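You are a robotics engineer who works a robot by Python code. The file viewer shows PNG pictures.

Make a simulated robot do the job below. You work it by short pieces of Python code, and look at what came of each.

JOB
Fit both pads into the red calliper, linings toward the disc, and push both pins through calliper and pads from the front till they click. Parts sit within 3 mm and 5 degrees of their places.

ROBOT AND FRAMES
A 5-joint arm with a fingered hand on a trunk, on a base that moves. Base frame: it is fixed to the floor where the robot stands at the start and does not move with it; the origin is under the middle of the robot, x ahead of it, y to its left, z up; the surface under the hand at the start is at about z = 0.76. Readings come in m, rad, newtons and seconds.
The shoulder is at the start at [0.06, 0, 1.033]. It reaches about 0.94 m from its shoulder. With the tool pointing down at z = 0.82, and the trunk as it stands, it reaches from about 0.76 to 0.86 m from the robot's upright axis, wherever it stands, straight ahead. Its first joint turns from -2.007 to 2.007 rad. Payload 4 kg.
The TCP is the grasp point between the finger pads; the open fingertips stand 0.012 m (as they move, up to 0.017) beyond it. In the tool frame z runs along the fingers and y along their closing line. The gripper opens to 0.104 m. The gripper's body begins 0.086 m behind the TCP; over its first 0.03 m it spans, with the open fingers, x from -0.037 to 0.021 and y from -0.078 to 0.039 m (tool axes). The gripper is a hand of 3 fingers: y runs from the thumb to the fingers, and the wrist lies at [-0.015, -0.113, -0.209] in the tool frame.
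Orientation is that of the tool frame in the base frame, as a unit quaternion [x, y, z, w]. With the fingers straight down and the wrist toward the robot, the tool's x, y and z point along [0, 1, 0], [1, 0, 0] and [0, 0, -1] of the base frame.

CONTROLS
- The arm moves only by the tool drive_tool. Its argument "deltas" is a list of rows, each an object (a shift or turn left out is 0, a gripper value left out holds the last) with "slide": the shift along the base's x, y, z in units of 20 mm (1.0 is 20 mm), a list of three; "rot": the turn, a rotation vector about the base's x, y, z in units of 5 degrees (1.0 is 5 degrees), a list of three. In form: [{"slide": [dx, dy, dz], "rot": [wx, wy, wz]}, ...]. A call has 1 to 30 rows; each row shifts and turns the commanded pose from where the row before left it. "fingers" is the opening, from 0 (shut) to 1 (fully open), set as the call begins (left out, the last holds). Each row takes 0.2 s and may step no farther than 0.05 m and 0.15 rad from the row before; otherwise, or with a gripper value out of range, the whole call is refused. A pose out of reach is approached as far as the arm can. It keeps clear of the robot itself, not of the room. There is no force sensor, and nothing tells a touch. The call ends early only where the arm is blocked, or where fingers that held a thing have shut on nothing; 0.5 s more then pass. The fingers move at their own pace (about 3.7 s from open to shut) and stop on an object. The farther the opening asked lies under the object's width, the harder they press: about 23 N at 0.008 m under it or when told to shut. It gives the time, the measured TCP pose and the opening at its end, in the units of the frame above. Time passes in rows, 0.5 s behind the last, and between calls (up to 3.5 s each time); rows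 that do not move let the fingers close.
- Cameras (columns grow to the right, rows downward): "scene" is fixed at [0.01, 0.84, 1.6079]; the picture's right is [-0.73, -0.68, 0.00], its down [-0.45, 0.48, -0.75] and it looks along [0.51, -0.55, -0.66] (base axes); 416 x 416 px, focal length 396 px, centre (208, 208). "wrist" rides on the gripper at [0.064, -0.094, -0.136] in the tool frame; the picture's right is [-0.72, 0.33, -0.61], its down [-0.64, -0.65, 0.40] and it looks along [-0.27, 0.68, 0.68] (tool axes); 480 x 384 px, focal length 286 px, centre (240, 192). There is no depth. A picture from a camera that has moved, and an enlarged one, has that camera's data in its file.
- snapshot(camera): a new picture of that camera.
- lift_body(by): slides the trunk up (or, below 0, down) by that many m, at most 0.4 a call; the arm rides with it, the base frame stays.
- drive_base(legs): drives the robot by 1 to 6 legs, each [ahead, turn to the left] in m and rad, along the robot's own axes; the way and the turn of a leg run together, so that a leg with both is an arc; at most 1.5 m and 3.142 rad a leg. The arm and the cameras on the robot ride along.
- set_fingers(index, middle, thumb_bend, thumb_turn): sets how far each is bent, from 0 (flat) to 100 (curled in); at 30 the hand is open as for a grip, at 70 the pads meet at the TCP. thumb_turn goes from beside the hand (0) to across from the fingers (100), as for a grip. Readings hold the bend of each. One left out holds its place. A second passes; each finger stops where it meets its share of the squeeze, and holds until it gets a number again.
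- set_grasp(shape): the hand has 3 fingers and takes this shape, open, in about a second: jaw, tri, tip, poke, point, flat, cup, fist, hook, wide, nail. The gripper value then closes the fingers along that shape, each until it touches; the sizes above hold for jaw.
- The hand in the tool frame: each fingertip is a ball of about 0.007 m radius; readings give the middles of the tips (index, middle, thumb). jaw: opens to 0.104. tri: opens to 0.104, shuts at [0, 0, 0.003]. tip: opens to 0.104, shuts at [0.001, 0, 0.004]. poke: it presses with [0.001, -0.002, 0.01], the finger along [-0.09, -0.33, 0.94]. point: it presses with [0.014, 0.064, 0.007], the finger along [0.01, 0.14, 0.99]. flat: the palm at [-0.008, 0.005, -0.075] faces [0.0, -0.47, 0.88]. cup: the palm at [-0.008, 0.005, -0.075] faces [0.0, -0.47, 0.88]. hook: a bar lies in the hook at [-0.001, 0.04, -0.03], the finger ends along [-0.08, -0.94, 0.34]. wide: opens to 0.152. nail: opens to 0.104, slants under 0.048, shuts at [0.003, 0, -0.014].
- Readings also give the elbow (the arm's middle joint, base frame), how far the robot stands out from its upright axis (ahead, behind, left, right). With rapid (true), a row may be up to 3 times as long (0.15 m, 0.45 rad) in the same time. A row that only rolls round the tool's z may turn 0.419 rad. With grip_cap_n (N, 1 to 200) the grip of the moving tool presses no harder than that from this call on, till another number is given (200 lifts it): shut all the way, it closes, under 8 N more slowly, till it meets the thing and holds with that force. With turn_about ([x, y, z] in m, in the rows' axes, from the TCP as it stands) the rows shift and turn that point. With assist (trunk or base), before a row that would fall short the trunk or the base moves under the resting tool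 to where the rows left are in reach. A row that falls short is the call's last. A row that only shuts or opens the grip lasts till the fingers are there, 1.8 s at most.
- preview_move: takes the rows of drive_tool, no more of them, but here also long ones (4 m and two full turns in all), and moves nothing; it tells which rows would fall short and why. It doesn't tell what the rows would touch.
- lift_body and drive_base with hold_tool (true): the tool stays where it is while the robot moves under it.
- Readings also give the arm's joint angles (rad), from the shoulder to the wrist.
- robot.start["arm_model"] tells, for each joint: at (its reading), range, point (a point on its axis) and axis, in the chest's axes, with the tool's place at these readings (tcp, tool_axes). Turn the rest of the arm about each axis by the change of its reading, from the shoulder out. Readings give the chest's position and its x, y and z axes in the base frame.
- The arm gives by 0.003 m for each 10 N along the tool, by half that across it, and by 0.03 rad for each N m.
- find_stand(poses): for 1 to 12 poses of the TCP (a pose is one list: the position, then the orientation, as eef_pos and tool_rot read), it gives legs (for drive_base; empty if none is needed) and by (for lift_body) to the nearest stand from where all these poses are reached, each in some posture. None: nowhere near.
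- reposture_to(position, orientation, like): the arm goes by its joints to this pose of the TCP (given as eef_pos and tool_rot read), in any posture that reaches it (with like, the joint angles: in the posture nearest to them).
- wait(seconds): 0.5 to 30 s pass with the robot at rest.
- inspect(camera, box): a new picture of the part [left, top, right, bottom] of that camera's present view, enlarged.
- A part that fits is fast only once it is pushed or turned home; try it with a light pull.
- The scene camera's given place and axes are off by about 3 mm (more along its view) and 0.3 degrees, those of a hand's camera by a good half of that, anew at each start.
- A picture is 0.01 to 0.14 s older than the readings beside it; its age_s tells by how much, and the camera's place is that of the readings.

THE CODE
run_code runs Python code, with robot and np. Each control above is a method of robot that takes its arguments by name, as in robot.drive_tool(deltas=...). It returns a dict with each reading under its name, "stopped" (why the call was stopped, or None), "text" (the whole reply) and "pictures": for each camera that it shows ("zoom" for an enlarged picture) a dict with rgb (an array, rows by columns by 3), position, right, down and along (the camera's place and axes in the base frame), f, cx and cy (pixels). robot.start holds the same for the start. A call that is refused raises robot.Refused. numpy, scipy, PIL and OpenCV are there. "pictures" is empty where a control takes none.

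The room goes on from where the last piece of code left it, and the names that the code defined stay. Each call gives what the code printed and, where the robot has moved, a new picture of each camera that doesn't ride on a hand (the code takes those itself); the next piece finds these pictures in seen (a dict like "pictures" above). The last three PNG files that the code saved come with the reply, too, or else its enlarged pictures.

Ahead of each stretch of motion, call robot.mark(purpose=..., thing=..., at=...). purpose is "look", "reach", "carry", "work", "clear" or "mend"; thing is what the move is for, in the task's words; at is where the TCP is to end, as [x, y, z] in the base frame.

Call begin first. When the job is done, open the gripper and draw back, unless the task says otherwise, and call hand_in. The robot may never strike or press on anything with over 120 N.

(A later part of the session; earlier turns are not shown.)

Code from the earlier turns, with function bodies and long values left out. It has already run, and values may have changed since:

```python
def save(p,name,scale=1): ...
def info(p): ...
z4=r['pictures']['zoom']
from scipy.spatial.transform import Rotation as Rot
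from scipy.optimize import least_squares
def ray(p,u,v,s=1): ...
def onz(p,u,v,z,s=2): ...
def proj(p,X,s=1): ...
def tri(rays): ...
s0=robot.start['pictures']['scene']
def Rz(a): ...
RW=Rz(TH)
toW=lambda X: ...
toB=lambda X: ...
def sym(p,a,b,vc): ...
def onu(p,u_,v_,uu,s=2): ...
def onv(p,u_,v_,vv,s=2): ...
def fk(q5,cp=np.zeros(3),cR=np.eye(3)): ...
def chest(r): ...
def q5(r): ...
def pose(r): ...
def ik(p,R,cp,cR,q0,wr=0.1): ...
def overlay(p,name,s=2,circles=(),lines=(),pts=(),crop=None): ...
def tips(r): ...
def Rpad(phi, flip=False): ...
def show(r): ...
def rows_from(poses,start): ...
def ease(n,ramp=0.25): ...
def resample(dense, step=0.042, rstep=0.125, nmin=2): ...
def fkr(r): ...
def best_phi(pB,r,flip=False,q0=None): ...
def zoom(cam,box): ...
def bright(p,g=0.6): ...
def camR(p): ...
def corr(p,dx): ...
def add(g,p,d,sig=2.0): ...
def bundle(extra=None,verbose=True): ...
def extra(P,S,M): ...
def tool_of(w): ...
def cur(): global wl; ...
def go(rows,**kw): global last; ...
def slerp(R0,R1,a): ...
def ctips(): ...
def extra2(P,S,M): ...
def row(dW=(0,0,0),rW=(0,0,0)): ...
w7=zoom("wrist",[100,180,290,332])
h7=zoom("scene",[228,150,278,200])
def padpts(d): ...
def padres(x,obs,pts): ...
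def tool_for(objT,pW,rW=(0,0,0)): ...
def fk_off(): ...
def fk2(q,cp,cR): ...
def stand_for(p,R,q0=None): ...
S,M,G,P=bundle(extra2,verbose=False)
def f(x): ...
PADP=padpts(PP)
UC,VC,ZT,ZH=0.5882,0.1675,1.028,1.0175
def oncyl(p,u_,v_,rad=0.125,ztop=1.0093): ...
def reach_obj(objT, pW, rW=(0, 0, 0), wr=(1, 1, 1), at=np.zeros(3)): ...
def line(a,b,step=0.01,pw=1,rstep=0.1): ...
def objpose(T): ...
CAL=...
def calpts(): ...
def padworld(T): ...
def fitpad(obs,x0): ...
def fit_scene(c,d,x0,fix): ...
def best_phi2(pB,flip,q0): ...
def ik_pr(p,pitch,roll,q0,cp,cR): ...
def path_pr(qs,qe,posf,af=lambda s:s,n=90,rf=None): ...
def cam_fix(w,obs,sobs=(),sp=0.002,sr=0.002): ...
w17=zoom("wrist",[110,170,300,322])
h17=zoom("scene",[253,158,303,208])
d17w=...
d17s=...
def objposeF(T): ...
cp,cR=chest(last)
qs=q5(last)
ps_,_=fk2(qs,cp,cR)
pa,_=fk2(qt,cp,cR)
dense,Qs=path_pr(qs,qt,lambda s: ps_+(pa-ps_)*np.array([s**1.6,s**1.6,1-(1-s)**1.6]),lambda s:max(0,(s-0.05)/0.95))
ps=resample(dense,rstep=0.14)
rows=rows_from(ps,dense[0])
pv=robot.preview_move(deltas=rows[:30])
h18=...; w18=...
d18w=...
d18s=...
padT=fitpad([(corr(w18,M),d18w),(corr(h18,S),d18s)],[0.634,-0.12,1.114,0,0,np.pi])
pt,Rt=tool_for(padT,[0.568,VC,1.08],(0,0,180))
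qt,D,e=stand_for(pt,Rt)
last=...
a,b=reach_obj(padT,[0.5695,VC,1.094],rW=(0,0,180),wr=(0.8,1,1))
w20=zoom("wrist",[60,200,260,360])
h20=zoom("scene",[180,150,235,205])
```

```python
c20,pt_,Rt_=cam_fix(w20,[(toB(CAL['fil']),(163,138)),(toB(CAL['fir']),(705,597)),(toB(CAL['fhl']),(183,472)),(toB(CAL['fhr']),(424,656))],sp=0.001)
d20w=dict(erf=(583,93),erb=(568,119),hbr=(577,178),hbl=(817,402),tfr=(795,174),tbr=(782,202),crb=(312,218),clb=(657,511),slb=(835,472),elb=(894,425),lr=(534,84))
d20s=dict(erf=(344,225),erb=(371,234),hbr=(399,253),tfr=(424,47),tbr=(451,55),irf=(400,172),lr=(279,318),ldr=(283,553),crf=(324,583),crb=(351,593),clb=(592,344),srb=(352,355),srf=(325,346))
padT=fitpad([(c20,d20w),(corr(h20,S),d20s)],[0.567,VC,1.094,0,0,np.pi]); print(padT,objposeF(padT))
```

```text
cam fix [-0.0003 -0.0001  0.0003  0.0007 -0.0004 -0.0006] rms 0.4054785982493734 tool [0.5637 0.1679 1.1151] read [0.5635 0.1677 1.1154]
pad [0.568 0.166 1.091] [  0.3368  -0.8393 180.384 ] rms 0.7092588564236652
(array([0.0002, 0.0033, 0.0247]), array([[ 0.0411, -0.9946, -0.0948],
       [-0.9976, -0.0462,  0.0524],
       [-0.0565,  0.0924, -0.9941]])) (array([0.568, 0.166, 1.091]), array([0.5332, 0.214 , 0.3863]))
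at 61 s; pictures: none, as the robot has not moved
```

```python
p,R=go([row((0,0.0005,-0.003)),row((0,0,-0.005)),row((-0.0006,0,-0.005)),row((-0.0007,0,-0.004)),row((-0.0005,0,-0.002))]); print(objposeF(padT))
w21=zoom("wrist",[60,200,260,360]); overlay(bright(corr(w21,M)),'a.png',pts=[toB(v) for v in CAL.values()])
h21=zoom("scene",[180,150,235,205]); overlay(bright(corr(h21,S),0.8),'b.png')
```

```text
stopped None t 62.4 | pW [0.5612 0.1677 1.0983] open 0.0 bend [69.0, 100.0, 70.0, 100.0] q [-1.319  0.265  1.546  0.63  -0.131]
   axesW x [-0.0501  0.9952 -0.0839] y [0.9973 0.0544 0.0491] z [ 0.0534 -0.0812 -0.9953] chest z 1.0325
   tips [[0.0013, 0.0068, 0.0041], [-0.0087, -0.0031, -0.0586], [0.0016, -0.007, 0.0033]]
(array([0.5657, 0.166 , 1.0739]), array([0.62  , 0.2201, 0.5015]))
at 62 s; pictures: scene, a.png, b.png
```

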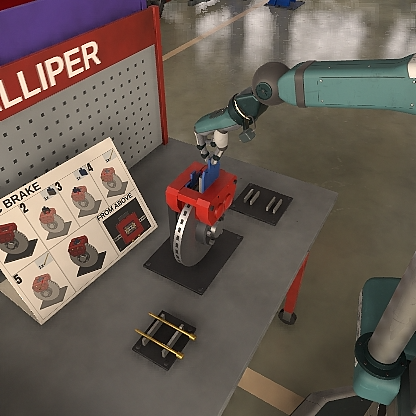

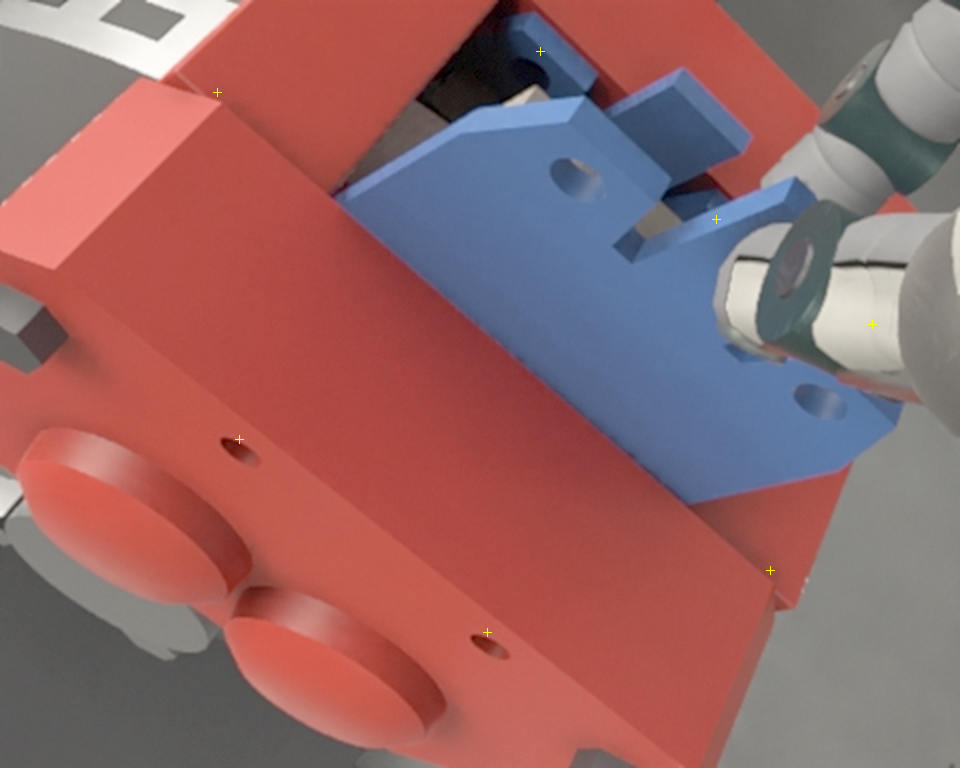

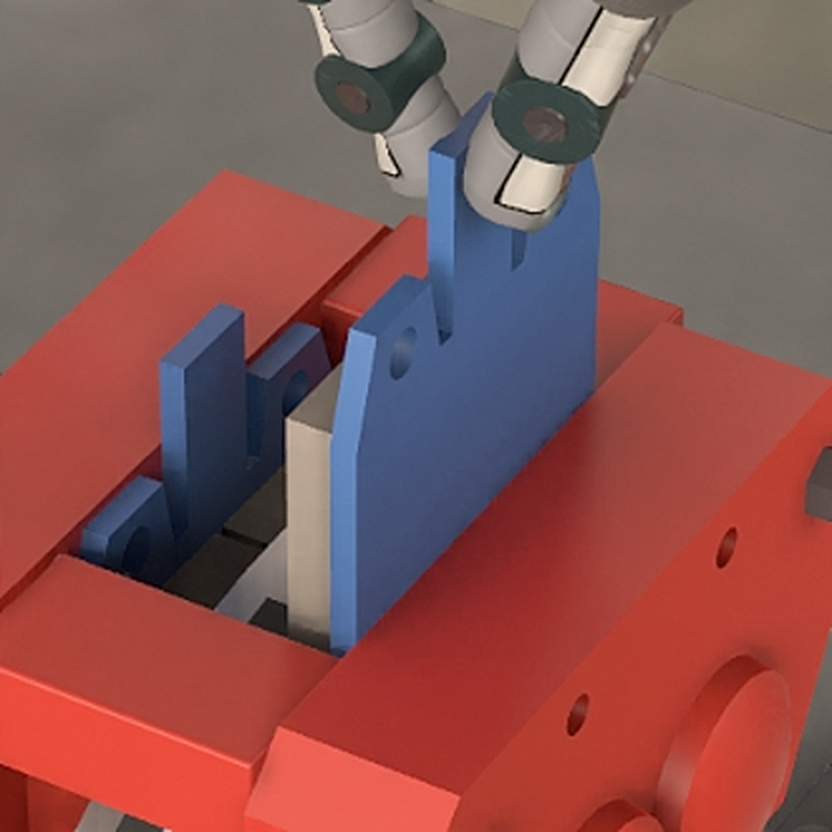

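```python
c21,pt_,Rt_=cam_fix(w21,[(toB(CAL['fil']),(220,103)),(toB(CAL['fir']),(773,585)),(toB(CAL['fhl']),(241,452)),(toB(CAL['fhr']),(490,647))],sp=0.001)
dw=dict(erf=(586,95),erb=(571,121),hbr=(578,180),hbl=(820,402),tfr=(796,176),slb=(838,471),elb=(897,425),lr=(535,85))
ds=dict(erf=(350,327),erb=(377,336),hbr=(404,353),tfr=(428,149),tbr=(454,158),lr=(286,420),srb=(358,453),srf=(331,444))
T21=fitpad([(c21,dw),(corr(h21,S),ds)],[0.567,VC,1.074,0,0,np.pi])
x=fit_scene(corr(h21,S),ds,[0.567,VC,1.074,0,0,np.pi],[(1,VC,0.0001),(3,0,0.005),(4,0,0.005),(5,np.pi,0.005)])
p,R=go([row((-0.0003,0,-0.002)),row((0,0,-0.003)),row((0,0,-0.004)),row((0,0,-0.003))]); print(objposeF(padT))
w22=zoom("wrist",[60,190,260,350]); overlay(bright(corr(w22,M)),'a.png',pts=[toB(v) for v in CAL.values()]+padworld(padT))
h22=zoom("scene",[180,150,235,205]); overlay(bright(corr(h22,S),0.8),'b.png')
```

```text
cam fix [-0.0005 -0.0013  0.0006  0.0018 -0.0004 -0.0002] rms 0.5615986214165574 tool [0.5624 0.169  1.0982] read [0.5612 0.1677 1.0983]
pad [0.567  0.1667 1.0741] [  0.0963  -0.2023 180.8649] rms 0.7246610554027795
[0.5661 0.1675 1.0747] [  0.1293   0.0138 180.1811] 0.5589262621922154
stopped None t 63.7 | pW [0.5623 0.167  1.0858] open 0.0 bend [69.0, 100.0, 70.0, 100.0] q [-1.316  0.269  1.576  0.597 -0.131]
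   axesW x [-0.0495  0.9952 -0.0841] y [0.9974 0.0537 0.0487] z [ 0.053  -0.0814 -0.9953] chest z 1.0325
   tips [[0.0013, 0.0068, 0.0041], [-0.0087, -0.0031, -0.0586], [0.0016, -0.007, 0.0033]]
(array([0.5668, 0.1654, 1.0614]), array([0.6088, 0.2402, 0.4612]))
at 64 s; pictures: scene, a.png, b.png
```

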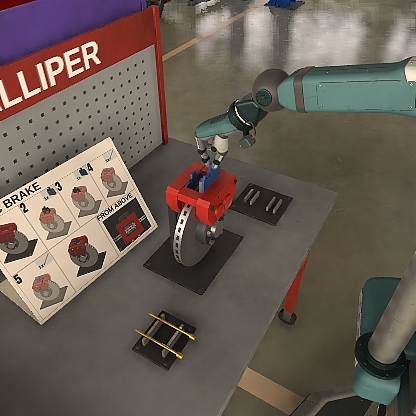

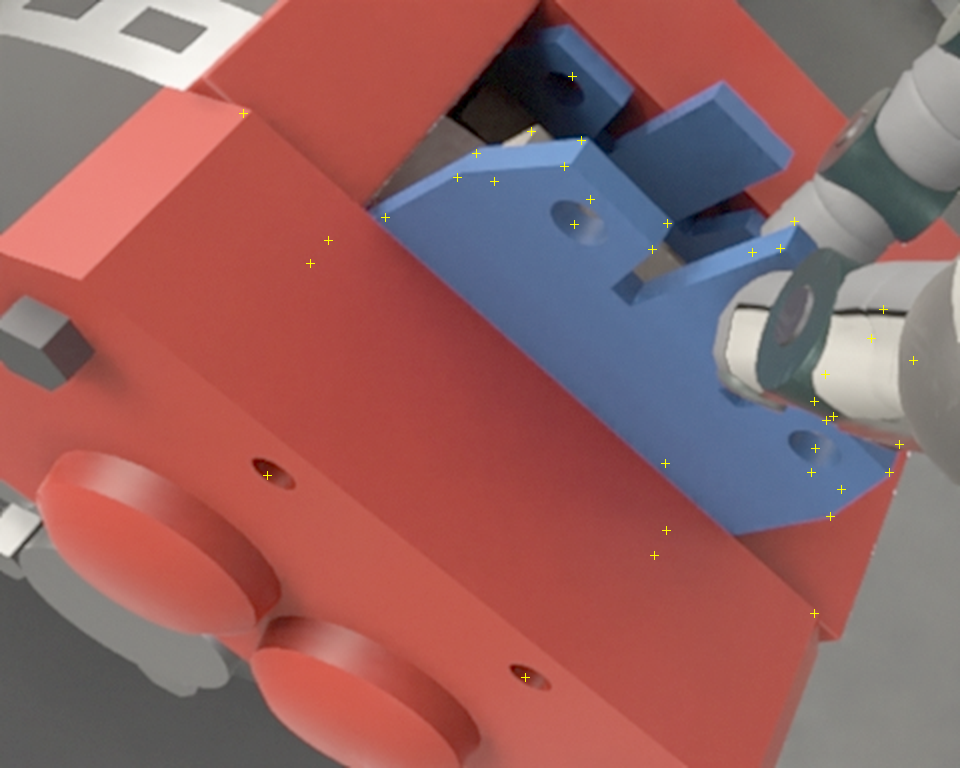

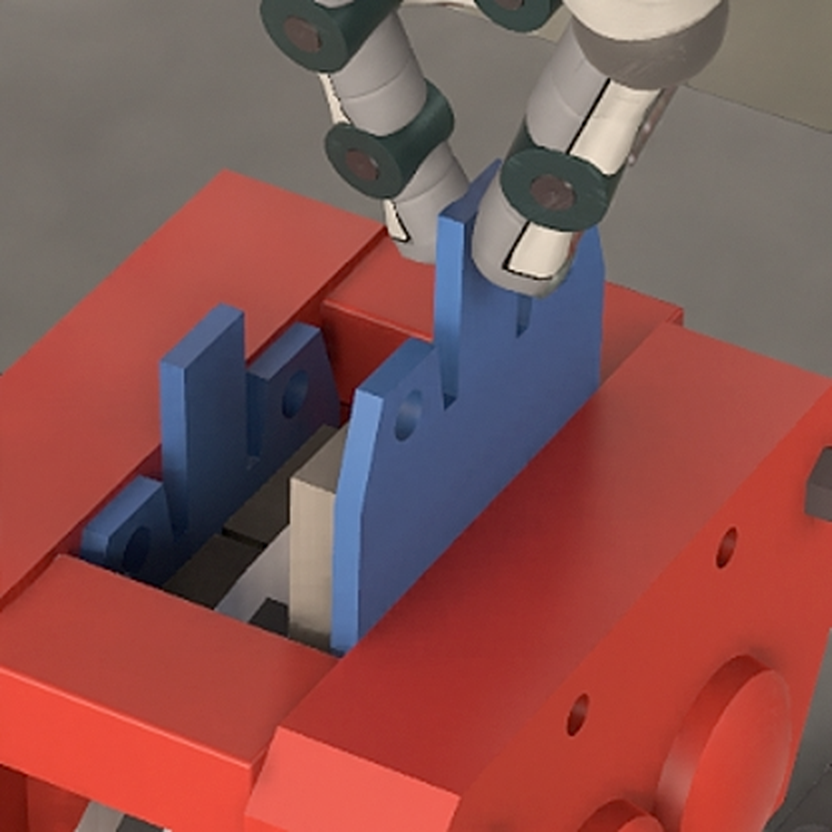

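```python
p,R=go([row((0.0008,0,-0.004))]+[row((0,0,-d)) for d in (0.007,0.008,0.008,0.007,0.0045,0.0025)]); print(objposeF(padT))
w23=zoom("wrist",[80,180,280,340]); overlay(bright(corr(w23,M)),'a.png',pts=[toB(v) for v in CAL.values()]+padworld(padT))
h23=zoom("scene",[183,160,233,210]); overlay(bright(corr(h23,S),0.8),'b.png',pts=[toB(np.array([0.5667,VC,ZH])+Rz(np.pi)@PADP[k]) for k in ('erf','erb','tfr','tbr','irf','elb')])
```

```text
stopped None t 65.4 | pW [0.5625 0.1682 1.0451] open 0.0 bend [69.0, 100.0, 70.0, 100.0] q [-1.319  0.298  1.651  0.494 -0.131]
   axesW x [-0.0491  0.9952 -0.0852] y [0.9974 0.0534 0.049 ] z [ 0.0533 -0.0826 -0.9952] chest z 1.0325
   tips [[0.0013, 0.0068, 0.0041], [-0.0087, -0.0031, -0.0586], [0.0001, -0.0072, 0.0032]]
(array([0.5671, 0.1665, 1.0207]), array([0.5447, 0.2225, 0.4429]))
at 65 s; pictures: scene, a.png, b.png
```

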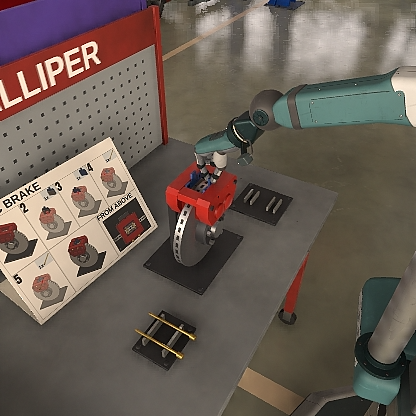

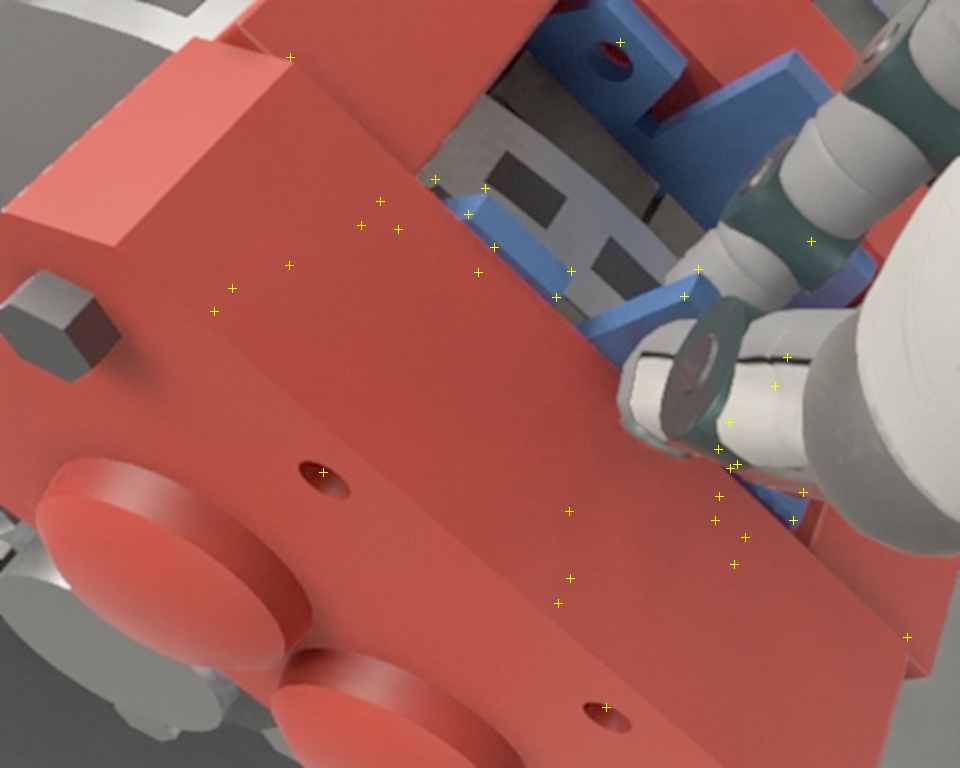

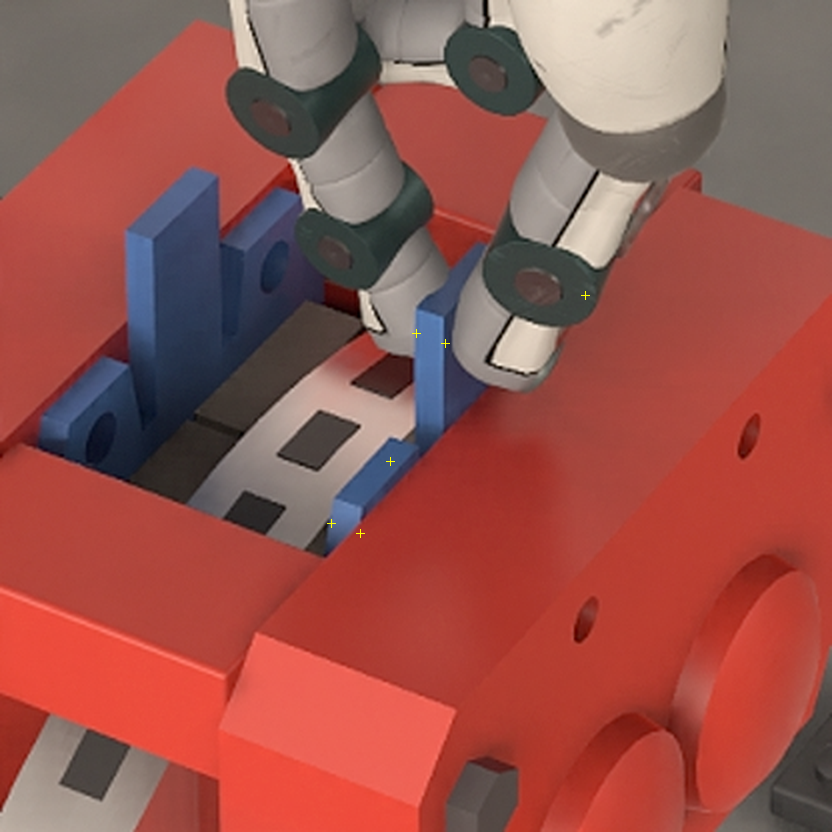

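```python
p,R=go([row((0.0002,0,-0.0028))])
robot.mark(purpose="clear",thing="front pad",at=toB([0.56,0.168,1.085]).tolist())
p,R=go([row(),row(),row(),row((0,0,0.004)),row((0,0,0.012)),row((-0.001,0,0.018)),row((-0.003,0,0.011))],fingers=0.22)
w24=zoom("wrist",[30,200,260,384]); overlay(bright(corr(w24,M)),'a.png',pts=calpts())
h24=zoom("scene",[183,165,243,225]); overlay(bright(corr(h24,S),0.8),'b.png',pts=[toB(np.array([0.5667,VC,ZH])+Rz(np.pi)@PADP[k]) for k in ('erf','tfr','tbr','irf','elb','tbl')])
h25=zoom("scene",[132,303,200,371]); save(bright(h25,0.8),'c.png',2)
```

```text
stopped None t 66.1 | pW [0.5637 0.1686 1.0421] open 0.0 bend [69.0, 100.0, 70.0, 100.0] q [-1.319  0.302  1.656  0.485 -0.129]
   axesW x [-0.0494  0.9954 -0.0827] y [0.9974 0.0535 0.0481] z [ 0.0523 -0.0801 -0.9954] chest z 1.0325
   tips [[0.0013, 0.0068, 0.0041], [-0.0087, -0.0031, -0.0586], [0.0001, -0.0072, 0.0032]]
stopped None t 68.5 | pW [0.5599 0.1691 1.0872] open 0.0247 bend [60.0, 93.0, 60.0, 100.0] q [-1.319  0.26   1.583  0.599 -0.129]
   axesW x [-0.0503  0.9954 -0.0816] y [0.9973 0.0545 0.05  ] z [ 0.0542 -0.0789 -0.9954] chest z 1.0325
   tips [[-0.0002, 0.0196, 0.004], [-0.0079, -0.0048, -0.0481], [0.0003, -0.0191, 0.0033]]
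at 69 s; pictures: scene, a.png, b.png, c.png
```

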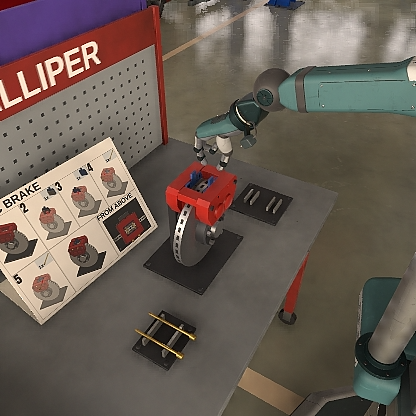

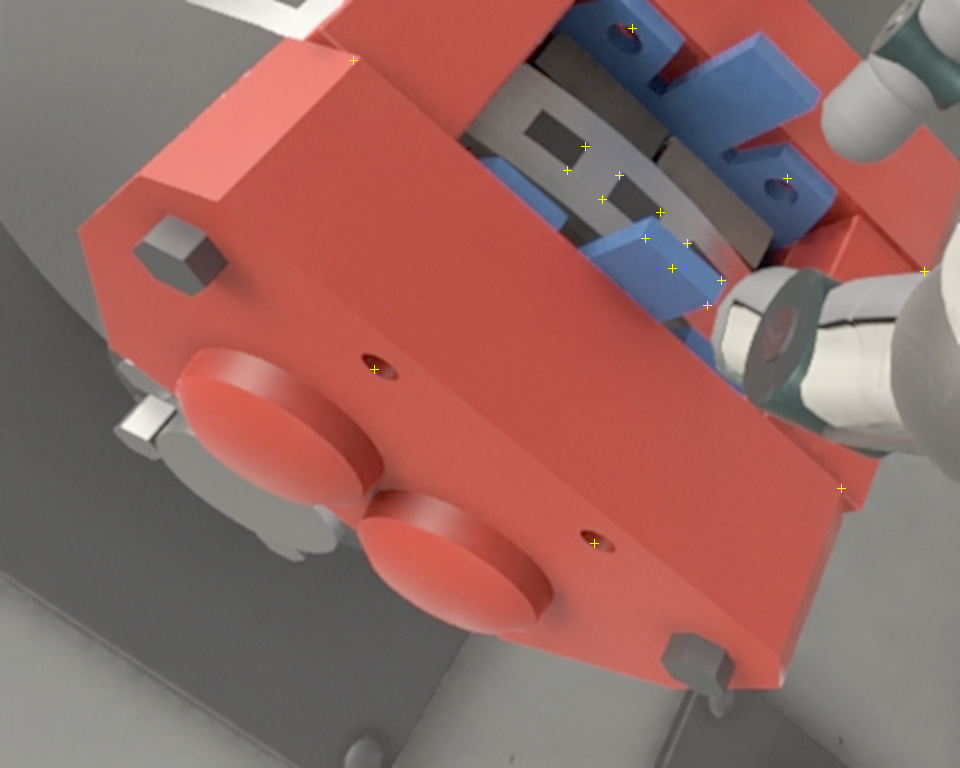

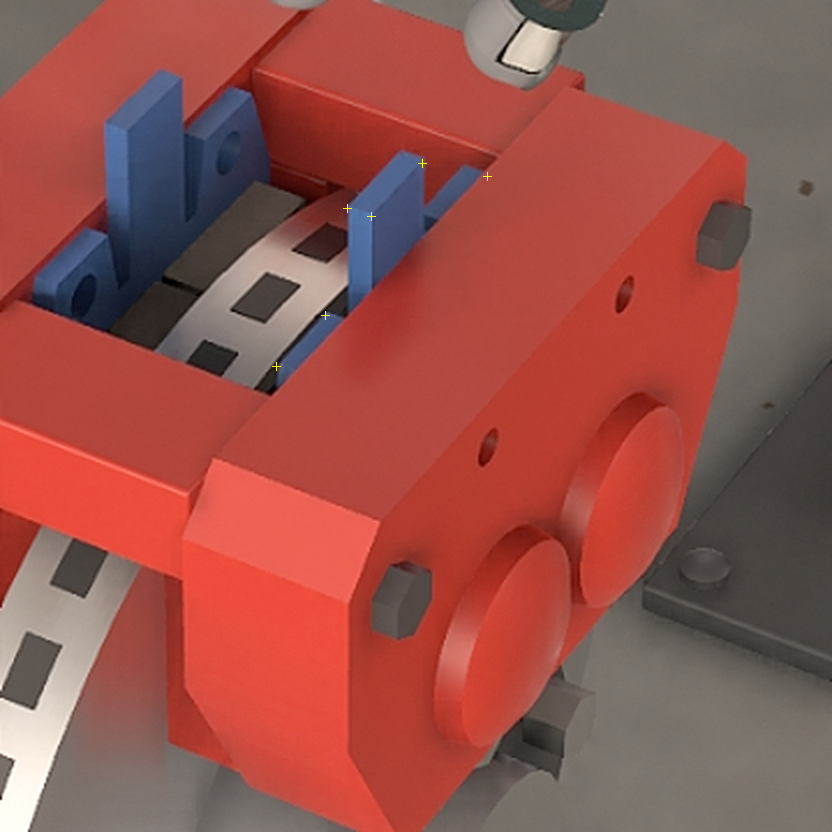

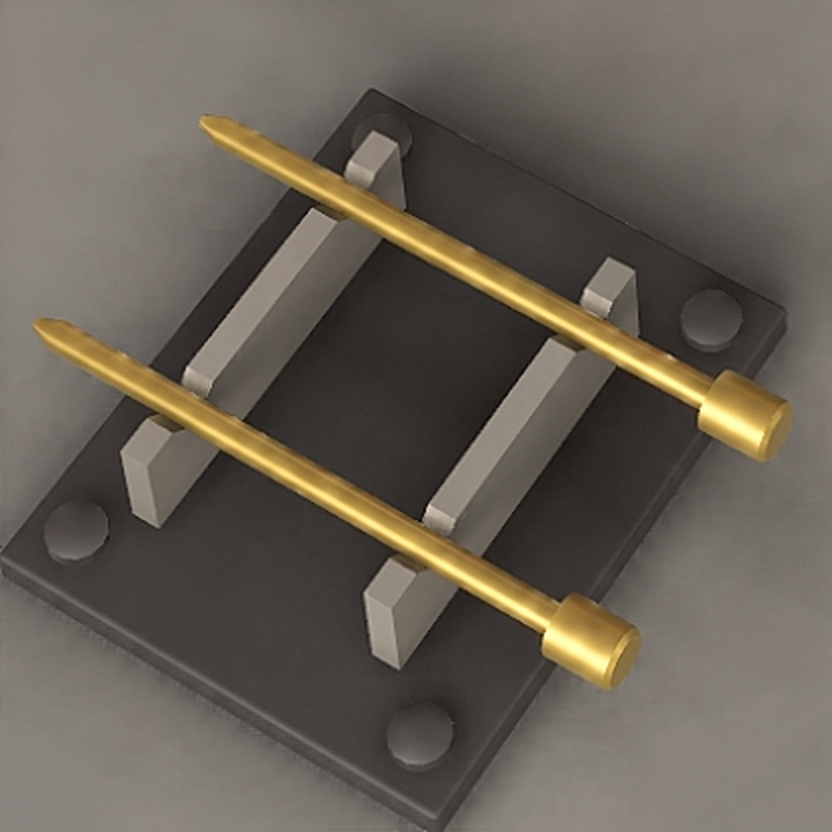

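```python
c=corr(h24,S); UF=UC-0.058
# boss base circle on the face
bp=np.array([onu(c,*q,UF) for q in [(525,524),(500,540),(467,583),(444,636),(435,680)]]); print(bp)
s=least_squares(lambda x:np.hypot(bp[:,1]-x[0],bp[:,2]-x[1])-x[2],[VC+0.02,0.985,0.018]); print('boss L',s.x-[VC,ZH,0])
print('boss front top',onv(c,553,537,s.x[0]))
print('bolt front',sym(c,np.array((413,604)),np.array((735,239)),VC))
c=corr(h25,S)
pl=toW(np.array([onz(corr(z4,S),u,v,0.766) for u,v in [(73,557),(446,778),(741,346),(388,158)]])); print(pl); vk=pl[:,1].mean()
for nm,a,b in [('tip',(35,326),(201,122)),('head end centre',(625,657),(778,430))]: print(nm,*sym(c,np.array(a),np.array(b),vk))
from scipy import ndimage as ndi
def goldness(rgb):
    f=rgb.astype(float); return np.minimum(f[...,0],f[...,1]*1.25)-f[...,2]
PIN=dict(L=0.135,H=0.015,rs=0.003,rh=0.007)
def pin_edges(c,E,d,ss,rad,search=0.003):
    g=goldness(c['rgb']); out=[]
    for s_ in ss:
        X=E+d*s_; n=np.cross(d,X-c['position']); n/=np.linalg.norm(n)
        t=np.linspace(-(rad+search),rad+search,121); uv=proj(c,X+t[:,None]*n)
        if uv.min()<1 or uv[:,0].max()>g.shape[1]-2 or uv[:,1].max()>g.shape[0]-2: continue
        v=ndi.map_coordinates(g,[uv[:,1]-0.5,uv[:,0]-0.5],order=1); v=ndi.gaussian_filter1d(v,1.5); dv=np.gradient(v)
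        if v.max()-max(v[0],v[-1])<25: continue
        th0=v[0]+0.3*(v.max()-v[0]); th1=v[-1]+0.3*(v.max()-v[-1])
        i0=np.argmax(v>th0); i1=len(v)-1-np.argmax(v[::-1]>th1)
        out.append((s_,(t[i0]+t[i1])/2,(t[i1]-t[i0])/2,*((uv[i0]+uv[i1])/2)))
    return np.array(out)
for vv in (vk+0.0263,vk-0.0263):
    E=toB([0.461,vv,0.7855]); d=RW[:,0]
    o=pin_edges(c,E,d,np.r_[np.arange(0.002,0.026,0.002),np.arange(0.03,0.125,0.015),np.arange(0.126,0.137,0.002)],0.006); print(np.round(o[:,:3].T*1000,1))
```

```text
[[0.5302 0.1775 0.9898]
 [0.5302 0.1865 0.9928]
 [0.5302 0.198  0.9917]
 [0.5302 0.2058 0.9855]
 [0.5302 0.2087 0.9777]]
boss L [ 0.022  -0.0439  0.0199]
boss front top [0.5185 0.1895 1.0008]
bolt front (array([0.5254, 0.0575, 1.0092]), array([ 0.9716,  0.8476, -1.0518, -0.9177]))
[[0.5792 0.4986 0.766 ]
 [0.4796 0.4987 0.766 ]
 [0.4797 0.3796 0.766 ]
 [0.5791 0.3791 0.766 ]]
tip [0.5943 0.0262 0.7857] [ 0.0196  0.016  -0.0203 -0.0165]
head end centre [0.4607 0.0261 0.7868] [ 0.2032  0.1364 -0.2111 -0.1417]
[[  2.    4.    6.    8.   10.   12.   14.   16.   18.   20.   22.   24.   30.   45.   60.   75.   90.  105.  120.  126.  128.  130.  132.  134. ]
 [  0.2   0.2   0.2   0.1   0.1   0.2   0.2  -0.2  -0.1  -0.1   0.    0.   -0.1  -0.3  -0.2  -0.3  -0.5  -0.6  -0.6  -0.8  -0.7  -0.7  -0.7  -0.7]
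 [  5.6   5.6   5.6   5.6   5.8   5.6   5.5   3.    2.9   2.9   2.8   2.8   2.8   2.6   2.8   2.7   2.8   2.7   2.9   2.8   2.8   2.3   1.7   1.1]]
[[  2.    4.    6.    8.   10.   12.   14.   16.   18.   20.   22.   24.   30.   45.   60.   75.   90.  105.  120.  126.  128.  130.  132.  134. ]
 [  0.6   0.6   0.4   0.5   0.4   0.3   0.3   0.3   0.3   0.2   0.1   0.1   0.1  -0.2  -0.1  -0.1  -0.1  -0.5  -0.4  -0.5  -0.5  -0.4  -0.4  -0.4]
 [  5.6   5.6   5.6   5.5   5.6   5.7   5.6   2.8   2.8   2.8   2.8   2.9   2.8   2.6   2.8   2.8   2.7   2.8   2.8   2.8   2.8   2.4   1.7   1.2]]
at 69 s; pictures: none, as the robot has not moved
```

```python
def on_toolx(c,w,uv,x):
    p,R=tool_of(w); o,d=ray(c,*uv,2); o=R.T@(o-p); d=R.T@d; return o+d*(x-o[0])/d[0]
c=corr(h17,S); KNU={}
for nm,uv,x in [('mDIP',(383,167),-0.0185),('mPIP',(511,269),-0.022),('iDIP',(467,310),-0.007),('tIP',(328,241),-0.010)]:
    KNU[nm]=on_toolx(c,w17,uv,x); print(nm,KNU[nm])
c=corr(h7,S)
for nm,uv,x in [('mDIP+',(434,153),-0.001),('iDIP+',(315,297),0.012),('iPIP+',(268,191),0.016),('tIP+',(481,318),0.011)]:
    KNU[nm]=on_toolx(c,w7,uv,x); print(nm,KNU[nm])
def Rpin(beta,gam):
    u=np.array([1.,0,0]);v=np.array([0,1.,0]);dn=np.array([0,0,-1.]); y=np.cos(gam)*v+np.sin(gam)*dn; m=-np.sin(gam)*v+np.cos(gam)*dn
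    z=np.sin(beta)*u+np.cos(beta)*m; return RW@np.c_[np.cross(y,z),y,z]
GPT=np.array([0.0005,-0.0004,0.0037])
def solve_pin(pinchW,beta,cp,cR,q0):
    def f(x):
        p,R=fk2(x[:5],cp,cR); return np.r_[p+R@GPT-toB(pinchW),Rot.from_matrix(R@Rpin(beta,x[5]).T).as_rotvec()]
    s=least_squares(f,np.r_[q0,0.5]); return s.x[:5],s.x[5],np.abs(s.fun).max()
cp,cR=chest(last); cR2=Rz(np.radians(9))@cR
for b in (55,60,65):
    b=np.radians(b); print('beta',np.degrees(b))
    for nm,pw in [('pickL',(0.467,vk+0.026,0.786)),('pickR',(0.467,vk-0.026,0.786)),('preL',(0.397,VC+0.024,ZH)),('inL',(0.522,VC+0.024,ZH)),('preR',(0.397,VC-0.024,ZH)),('inR',(0.522,VC-0.024,ZH))]:
        q,g,e=solve_pin(pw,b,cp,cR2,[-1.5,0.5,1.8,0,-1.3]); print('  ',nm,q,round(np.degrees(g),1),round(e,5))
    for k,v in KNU.items(): print('      ',k,np.round(1000*toW(Rpin(b,g)@(v-GPT))),end='')
    print()
```

```text
mDIP [-0.0185 -0.0014 -0.0437]
mPIP [-0.022   0.0259 -0.034 ]
iDIP [-0.007   0.0152 -0.0146]
tIP [-0.01   -0.0117 -0.021 ]
mDIP+ [-0.001  -0.0025 -0.0434]
iDIP+ [ 0.012   0.0145 -0.0123]
iPIP+ [ 0.016   0.0227 -0.0376]
tIP+ [ 0.011  -0.0187 -0.0193]
beta 55.0
   pickL [-1.7792  0.6748  2.1322 -0.5533 -1.4902] 19.3 0.0
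   pickR [-1.7018  0.6356  2.1953 -0.5244 -1.6089] 25.2 0.0
   preL [-1.3072 -0.2474  2.4441  0.228  -2.1543] 48.0 0.0
   inL [-1.2851  0.1128  2.0687  0.2448 -2.1836] 49.1 0.0
   preR [-1.191  -0.245   2.4526  0.2209 -2.308 ] 53.7 0.0
   inR [-1.1958  0.1141  2.0756  0.2389 -2.3017] 53.5 0.0
       mDIP [-28.  34.  26.]       mPIP [-18.  48.   3.]       iDIP [-11.  23.  -3.]       tIP [-14.  12.  23.]       mDIP+ [-38.  21.  19.]       iDIP+ [-20.   9. -12.]       iPIP+ [-43.  23. -12.]       tIP+ [-25.  -7.  17.]
beta 59.99999999999999
   pickL [-1.7806  0.7013  2.1644 -0.6871 -1.535 ] 18.7 0.0
   pickR [-1.7032  0.6599  2.2267 -0.6468 -1.6648] 25.6 0.0
   preL [-1.3052 -0.2626  2.4928  0.1436 -2.2472] 51.3 0.0
   inL [-1.2833  0.1     2.1204  0.1552 -2.2776] 52.5 0.0
   preR [-1.1874 -0.2587  2.5012  0.1352 -2.4105] 57.8 0.0
   inR [-1.1931  0.1021  2.1269  0.1488 -2.4026] 57.5 0.0
       mDIP [-32.  33.  22.]       mPIP [-21.  46.  -2.]       iDIP [-12.  22.  -5.]       tIP [-16.  12.  21.]       mDIP+ [-40.  20.  15.]       iDIP+ [-20.   6. -14.]       iPIP+ [-44.  19. -16.]       tIP+ [-25.  -8.  17.]
beta 65.0
   pickL [-1.782   0.7347  2.1879 -0.8159 -1.5838] 18.4 0.0
   pickR [-1.7044  0.6898  2.2505 -0.7627 -1.727 ] 26.4 0.0
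   preL [-1.3021 -0.272   2.5371  0.0631 -2.3511] 55.3 0.0
   inL [-1.2807  0.0922  2.1664  0.0714 -2.3822] 56.6 0.0
   preR [-1.1823 -0.2664  2.5453  0.0531 -2.5249] 62.5 0.0
   inR [-1.1893  0.0953  2.1726  0.0644 -2.5147] 62.1 0.0
       mDIP [-35.  32.  18.]       mPIP [-25.  44.  -6.]       iDIP [-13.  20.  -7.]       tIP [-18.  12.  19.]       mDIP+ [-42.  18.  12.]       iDIP+ [-19.   4. -15.]       iPIP+ [-44.  14. -19.]       tIP+ [-25.  -8.  16.]
at 69 s; pictures: none, as the robot has not moved
```

```python
BETA=np.radians(55)
HAND=np.array(list(KNU.values())+[[0,0.02,0.004],[0,-0.02,0.004],[0,0.045,-0.03],[0.024,0.06,-0.07],[-0.028,0.06,-0.07],[-0.037,0.039,-0.1],[0.021,-0.078,-0.1],[-0.037,-0.078,-0.1],[0.08,-0.1,-0.14],[0.064,-0.094,-0.136],[-0.015,-0.113,-0.209],[0,-0.045,-0.05]])
BOX=[((0.518,VC-0.072,0.76),(0.66,VC+0.072,1.03)),((0.56,VC-0.012,1.0),(0.616,VC+0.012,1.045)),((0.575,VC-0.127,0.76),(0.602,VC+0.127,1.0)),((0.34,-0.35,0.7),(1.05,0.9,0.76)),((0.478,0.378,0.76),(0.6,0.5,0.791))]
def clearance(dense,extra=None):
    out=[]
    pts=HAND if extra is None else np.vstack([HAND,extra])
    for p,R in dense:
        X=toW(p+pts@R.T); out.append(min(np.linalg.norm(np.maximum(0,np.maximum(np.array(lo)-X,X-np.array(hi))),axis=1).min() for lo,hi in BOX))
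    return np.array(out)
def bez(*P_):
    P_=[np.array(x,float) for x in P_]
    def f(s):
        Q=P_
        while len(Q)>1: Q=[a+(b-a)*s for a,b in zip(Q[:-1],Q[1:])]
        return Q[0]
    return f
cp,cR=chest(last); qs=q5(last); ps_,_=fk2(qs,cp,cR)
qg,g,e=solve_pin((0.467,vk+0.026,0.7862),BETA,cp,cR,[-1.9,0.6,2.1,-0.5,-1.5]); print(qg,np.degrees(g))
qa,g,e=solve_pin((0.462,vk+0.022,0.820),BETA,cp,cR,qg); print(qa,np.degrees(g)); pa,_=fk2(qa,cp,cR)
dense,Qs=path_pr(qs,qa,bez(ps_,toB([0.47,0.27,1.11]),toB([0.44,0.44,0.98]),pa)); print(Qs.min(0),Qs.max(0)); print(clearance(dense)[::6])
rows=rows_from(resample(dense,step=0.036),dense[0]); print(len(rows))
pv=robot.preview_move(deltas=rows+rows_from([fk2(qg,cp,cR)],dense[-1])); print(pv['text'])
if pv['text'].startswith('every') and clearance(dense).min()>0.02:
    robot.mark(purpose="reach",thing="first pin",at=fk2(qg,cp,cR)[0].tolist())
    p,R=go(rows,fingers=0.24); print('aim',toW(pa))
    save(bright(wl),'a.png',2)
    h26=zoom("scene",[132,300,212,380]); overlay(bright(corr(h26,S),0.8),'b.png',circles=ctips())
```

```text
[-1.9319  0.686   2.0995 -0.5284 -1.4972] 19.624901756806945
[-1.9307  0.5842  2.1398 -0.466  -1.4991] 19.72313930849173
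[-1.9307  0.0663  1.583  -0.466  -1.4991] [-1.319   0.5842  2.1616  0.599  -0.129 ]
[0.0393 0.0439 0.0543 0.0506 0.0519 0.0619 0.0774 0.0974 0.1181 0.1379 0.1504 0.1407 0.1125 0.0829 0.0523]
19
would fall short: row 14, 15, 16, 17, 18, 19, 20 (row 14: the arm would meet the robot's body; short by 0.031 m and 0.122 rad; no clear posture reaches the last pose from here; with assist the robot looks for a place from which the rows are in reach)
fingertips at the last pose, as now bent (base frame): [[0.349, 0.574, 0.779], [0.314, 0.557, 0.821], [0.356, 0.54, 0.793]]
at 69 s; pictures: scene
```

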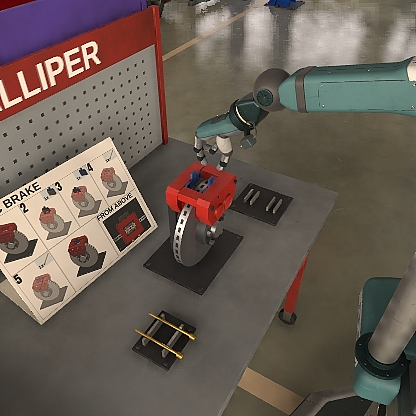

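```python
ps=resample(dense,step=0.036)
q=qs
for i,(p_,R_) in enumerate(ps):
    q=ik(p_,R_,cp,cR,q)[0]
    if i in (11,12,13): print(i+1,q)
def probe(qlist):
    cp,cR=chest(last); q=q5(last); pts=[]
    for qe in qlist:
        for s in (1/3,2/3,1): pts.append(fk2(q+(qe-q)*s,cp,cR))
        q=qe
    return robot.preview_move(deltas=rows_from(pts,fk2(q5(last),cp,cR)))['text'].split('\n')[0][:150]
for dq in (0.1,0.2,0.3,0.5):
    print(dq,probe([qa+[dq,0,0,0,0],qg+[dq,0,0,0,0]]))
qp=solve_pin((0.395,VC+0.024,ZH),BETA,cp,cR,qg)[0]
for dq in (0,0.2,0.4): print('pre',qp,dq,probe([qp+[dq,0,0,0,0]]))
```

```text
12 [-1.7899  0.1559  2.1055  0.065  -0.9888]
13 [-1.8301  0.2093  2.1311 -0.0262 -1.0795]
14 [-1.8658  0.2778  2.1489 -0.1251 -1.1742]
0.1 would fall short: row 3, 4, 5, 6 (row 3: the arm would meet the robot's body; short by 0.02 m and 0.105 rad; the last pose is in reach with the trunk 
0.2 every row is in reach
0.3 every row is in reach
0.5 every row is in reach
pre [-1.4688 -0.2246  2.4242  0.2248 -2.1483] 0 every row is in reach
pre [-1.4688 -0.2246  2.4242  0.2248 -2.1483] 0.2 every row is in reach
pre [-1.4688 -0.2246  2.4242  0.2248 -2.1483] 0.4 every row is in reach
at 69 s; pictures: scene
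```

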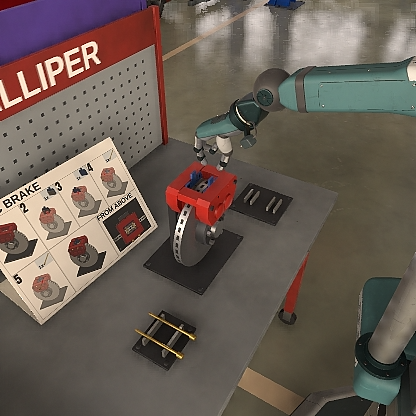

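```python
robot.mark(purpose="reach",thing="first pin",at=fk2(qg,cp,cR)[0].tolist())
last=robot.drive_base(legs=[[-0.025,0.24]]); print(last['text'].split('chest axes')[1]); p,R=cur(); show(last)
cp,cR=chest(last); qs=q5(last); ps_,_=fk2(qs,cp,cR)
qg,g,e=solve_pin((0.467,vk+0.026,0.7862),BETA,cp,cR,[-1.7,0.6,2.1,-0.5,-1.5]); print(qg,np.degrees(g))
qa,g,e=solve_pin((0.462,vk+0.022,0.820),BETA,cp,cR,qg); print(qa,np.degrees(g)); pa,_=fk2(qa,cp,cR)
dense,Qs=path_pr(qs,qa,bez(ps_,toB([0.47,0.41,1.04]),pa)); print(Qs.min(0),Qs.max(0)); print(clearance(dense)[::6])
rows=rows_from(resample(dense,step=0.036),dense[0]); print(len(rows))
pv=robot.preview_move(deltas=rows+rows_from([fk2(qg,cp,cR)],dense[-1])); print(pv['text'])
if pv['text'].startswith('every') and clearance(dense).min()>0.02:
    p,R=go(rows,fingers=0.24); print('aim',toW(pa))
    w26=wl; save(bright(wl),'a.png',2)
    h26=zoom("scene",[132,300,212,380]); overlay(bright(corr(h26,S),0.8),'b.png',circles=ctips())
```

```text
: [[0.6188, -0.7855, 0.0], [0.7855, 0.6188, -0.0002], [0.0001, 0.0001, 1.0]]
stopped None t 69.9
 pW [0.5525 0.3419 1.0848] open 0.0247 bend [60.0, 93.0, 60.0, 100.0] q [-1.319  0.262  1.583  0.597 -0.129]
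 axesW x [-0.2873  0.9542 -0.0836] y [0.9551 0.292  0.051 ] z [ 0.0731 -0.0652 -0.9952]
 chestW [-0.0579  0.2714  1.0318] head -51.769720746111936 robot [-0.1129, 0.252, -0.905] fk-diff [0.0009 0.0006 0.0012]
 tips [[-0.0002, 0.0196, 0.004], [-0.0079, -0.0048, -0.0481], [0.0003, -0.0191, 0.0033]]
[-1.6523  0.6529  2.1604 -0.5295 -1.5545] 22.563605048784847
[-1.6506  0.5479  2.1994 -0.4624 -1.557 ] 22.689793956452487
[-1.6506  0.1725  1.583  -0.4624 -1.557 ] [-1.319   0.5479  2.2006  0.597  -0.129 ]
[0.0986 0.1002 0.1034 0.1073 0.1113 0.1163 0.1224 0.13   0.1383 0.1462 0.1488 0.1255 0.1008 0.0748 0.0479]
17
every row is in reach
fingertips at the last pose, as now bent (base frame): [[0.348, 0.573, 0.779], [0.312, 0.558, 0.822], [0.355, 0.539, 0.795]]
stopped None t 73.9 | pW [0.457  0.4618 0.8215] open 0.0253 bend [60.0, 93.0, 60.0, 100.0] q [-1.655  0.552  2.201 -0.468 -1.559]
   axesW x [-0.5725 -0.3202 -0.7548] y [-0.0027  0.9213 -0.3888] z [ 0.8199 -0.2205 -0.5283] chest z 1.0318
   tips [[-0.0002, 0.0196, 0.004], [-0.0079, -0.0048, -0.0481], [-0.0003, -0.0203, 0.0024]]
aim [0.4593 0.4623 0.8222]
at 74 s; pictures: scene, a.png, b.png
```

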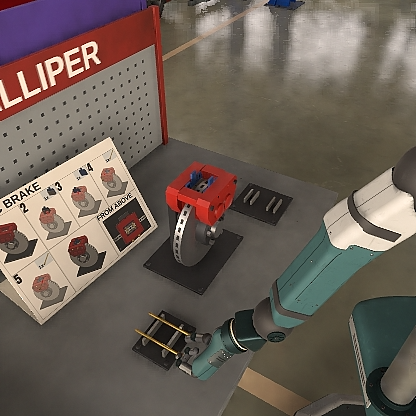

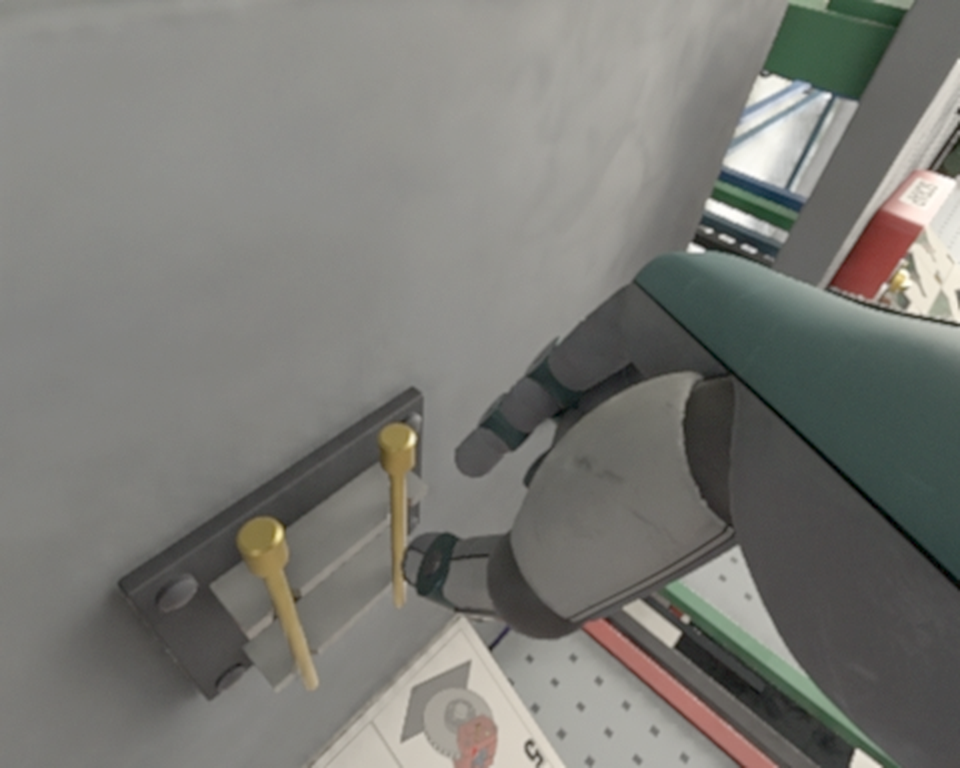

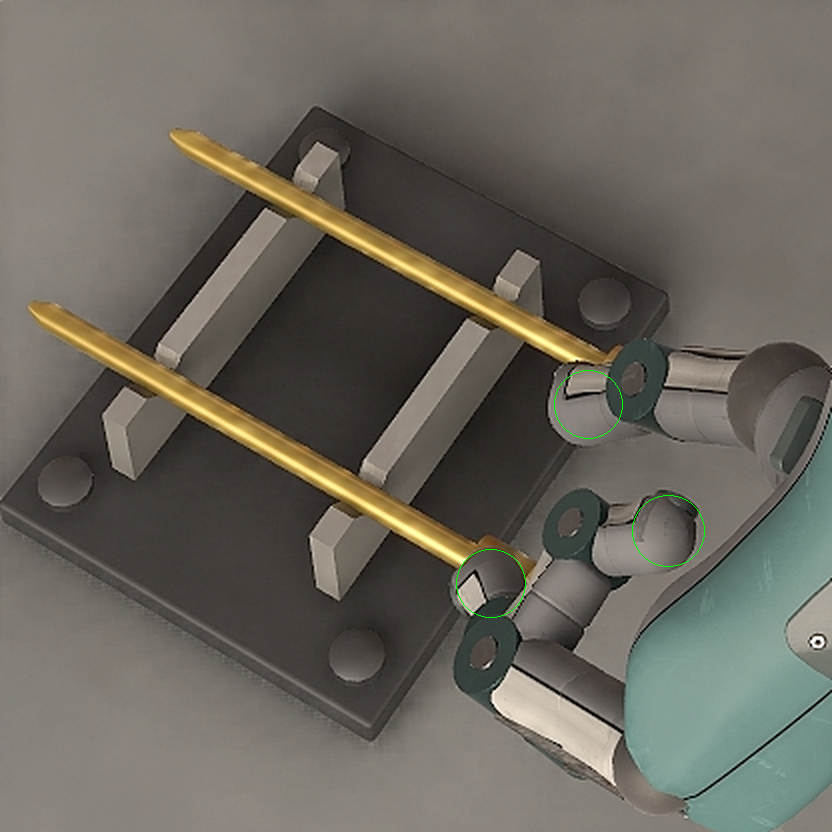

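```python
w26=zoom("wrist",[50,185,270,361]); overlay(bright(corr(w26,M)),'a.png',circles=ctips(),pts=[toB([u,vk+s*0.0262,z]) for s in (1,-1) for u,z in ((0.4607,0.7865),(0.5943,0.7857))]+[toB(x) for x in pl])
```

```text
at 74 s; pictures: a.png
```

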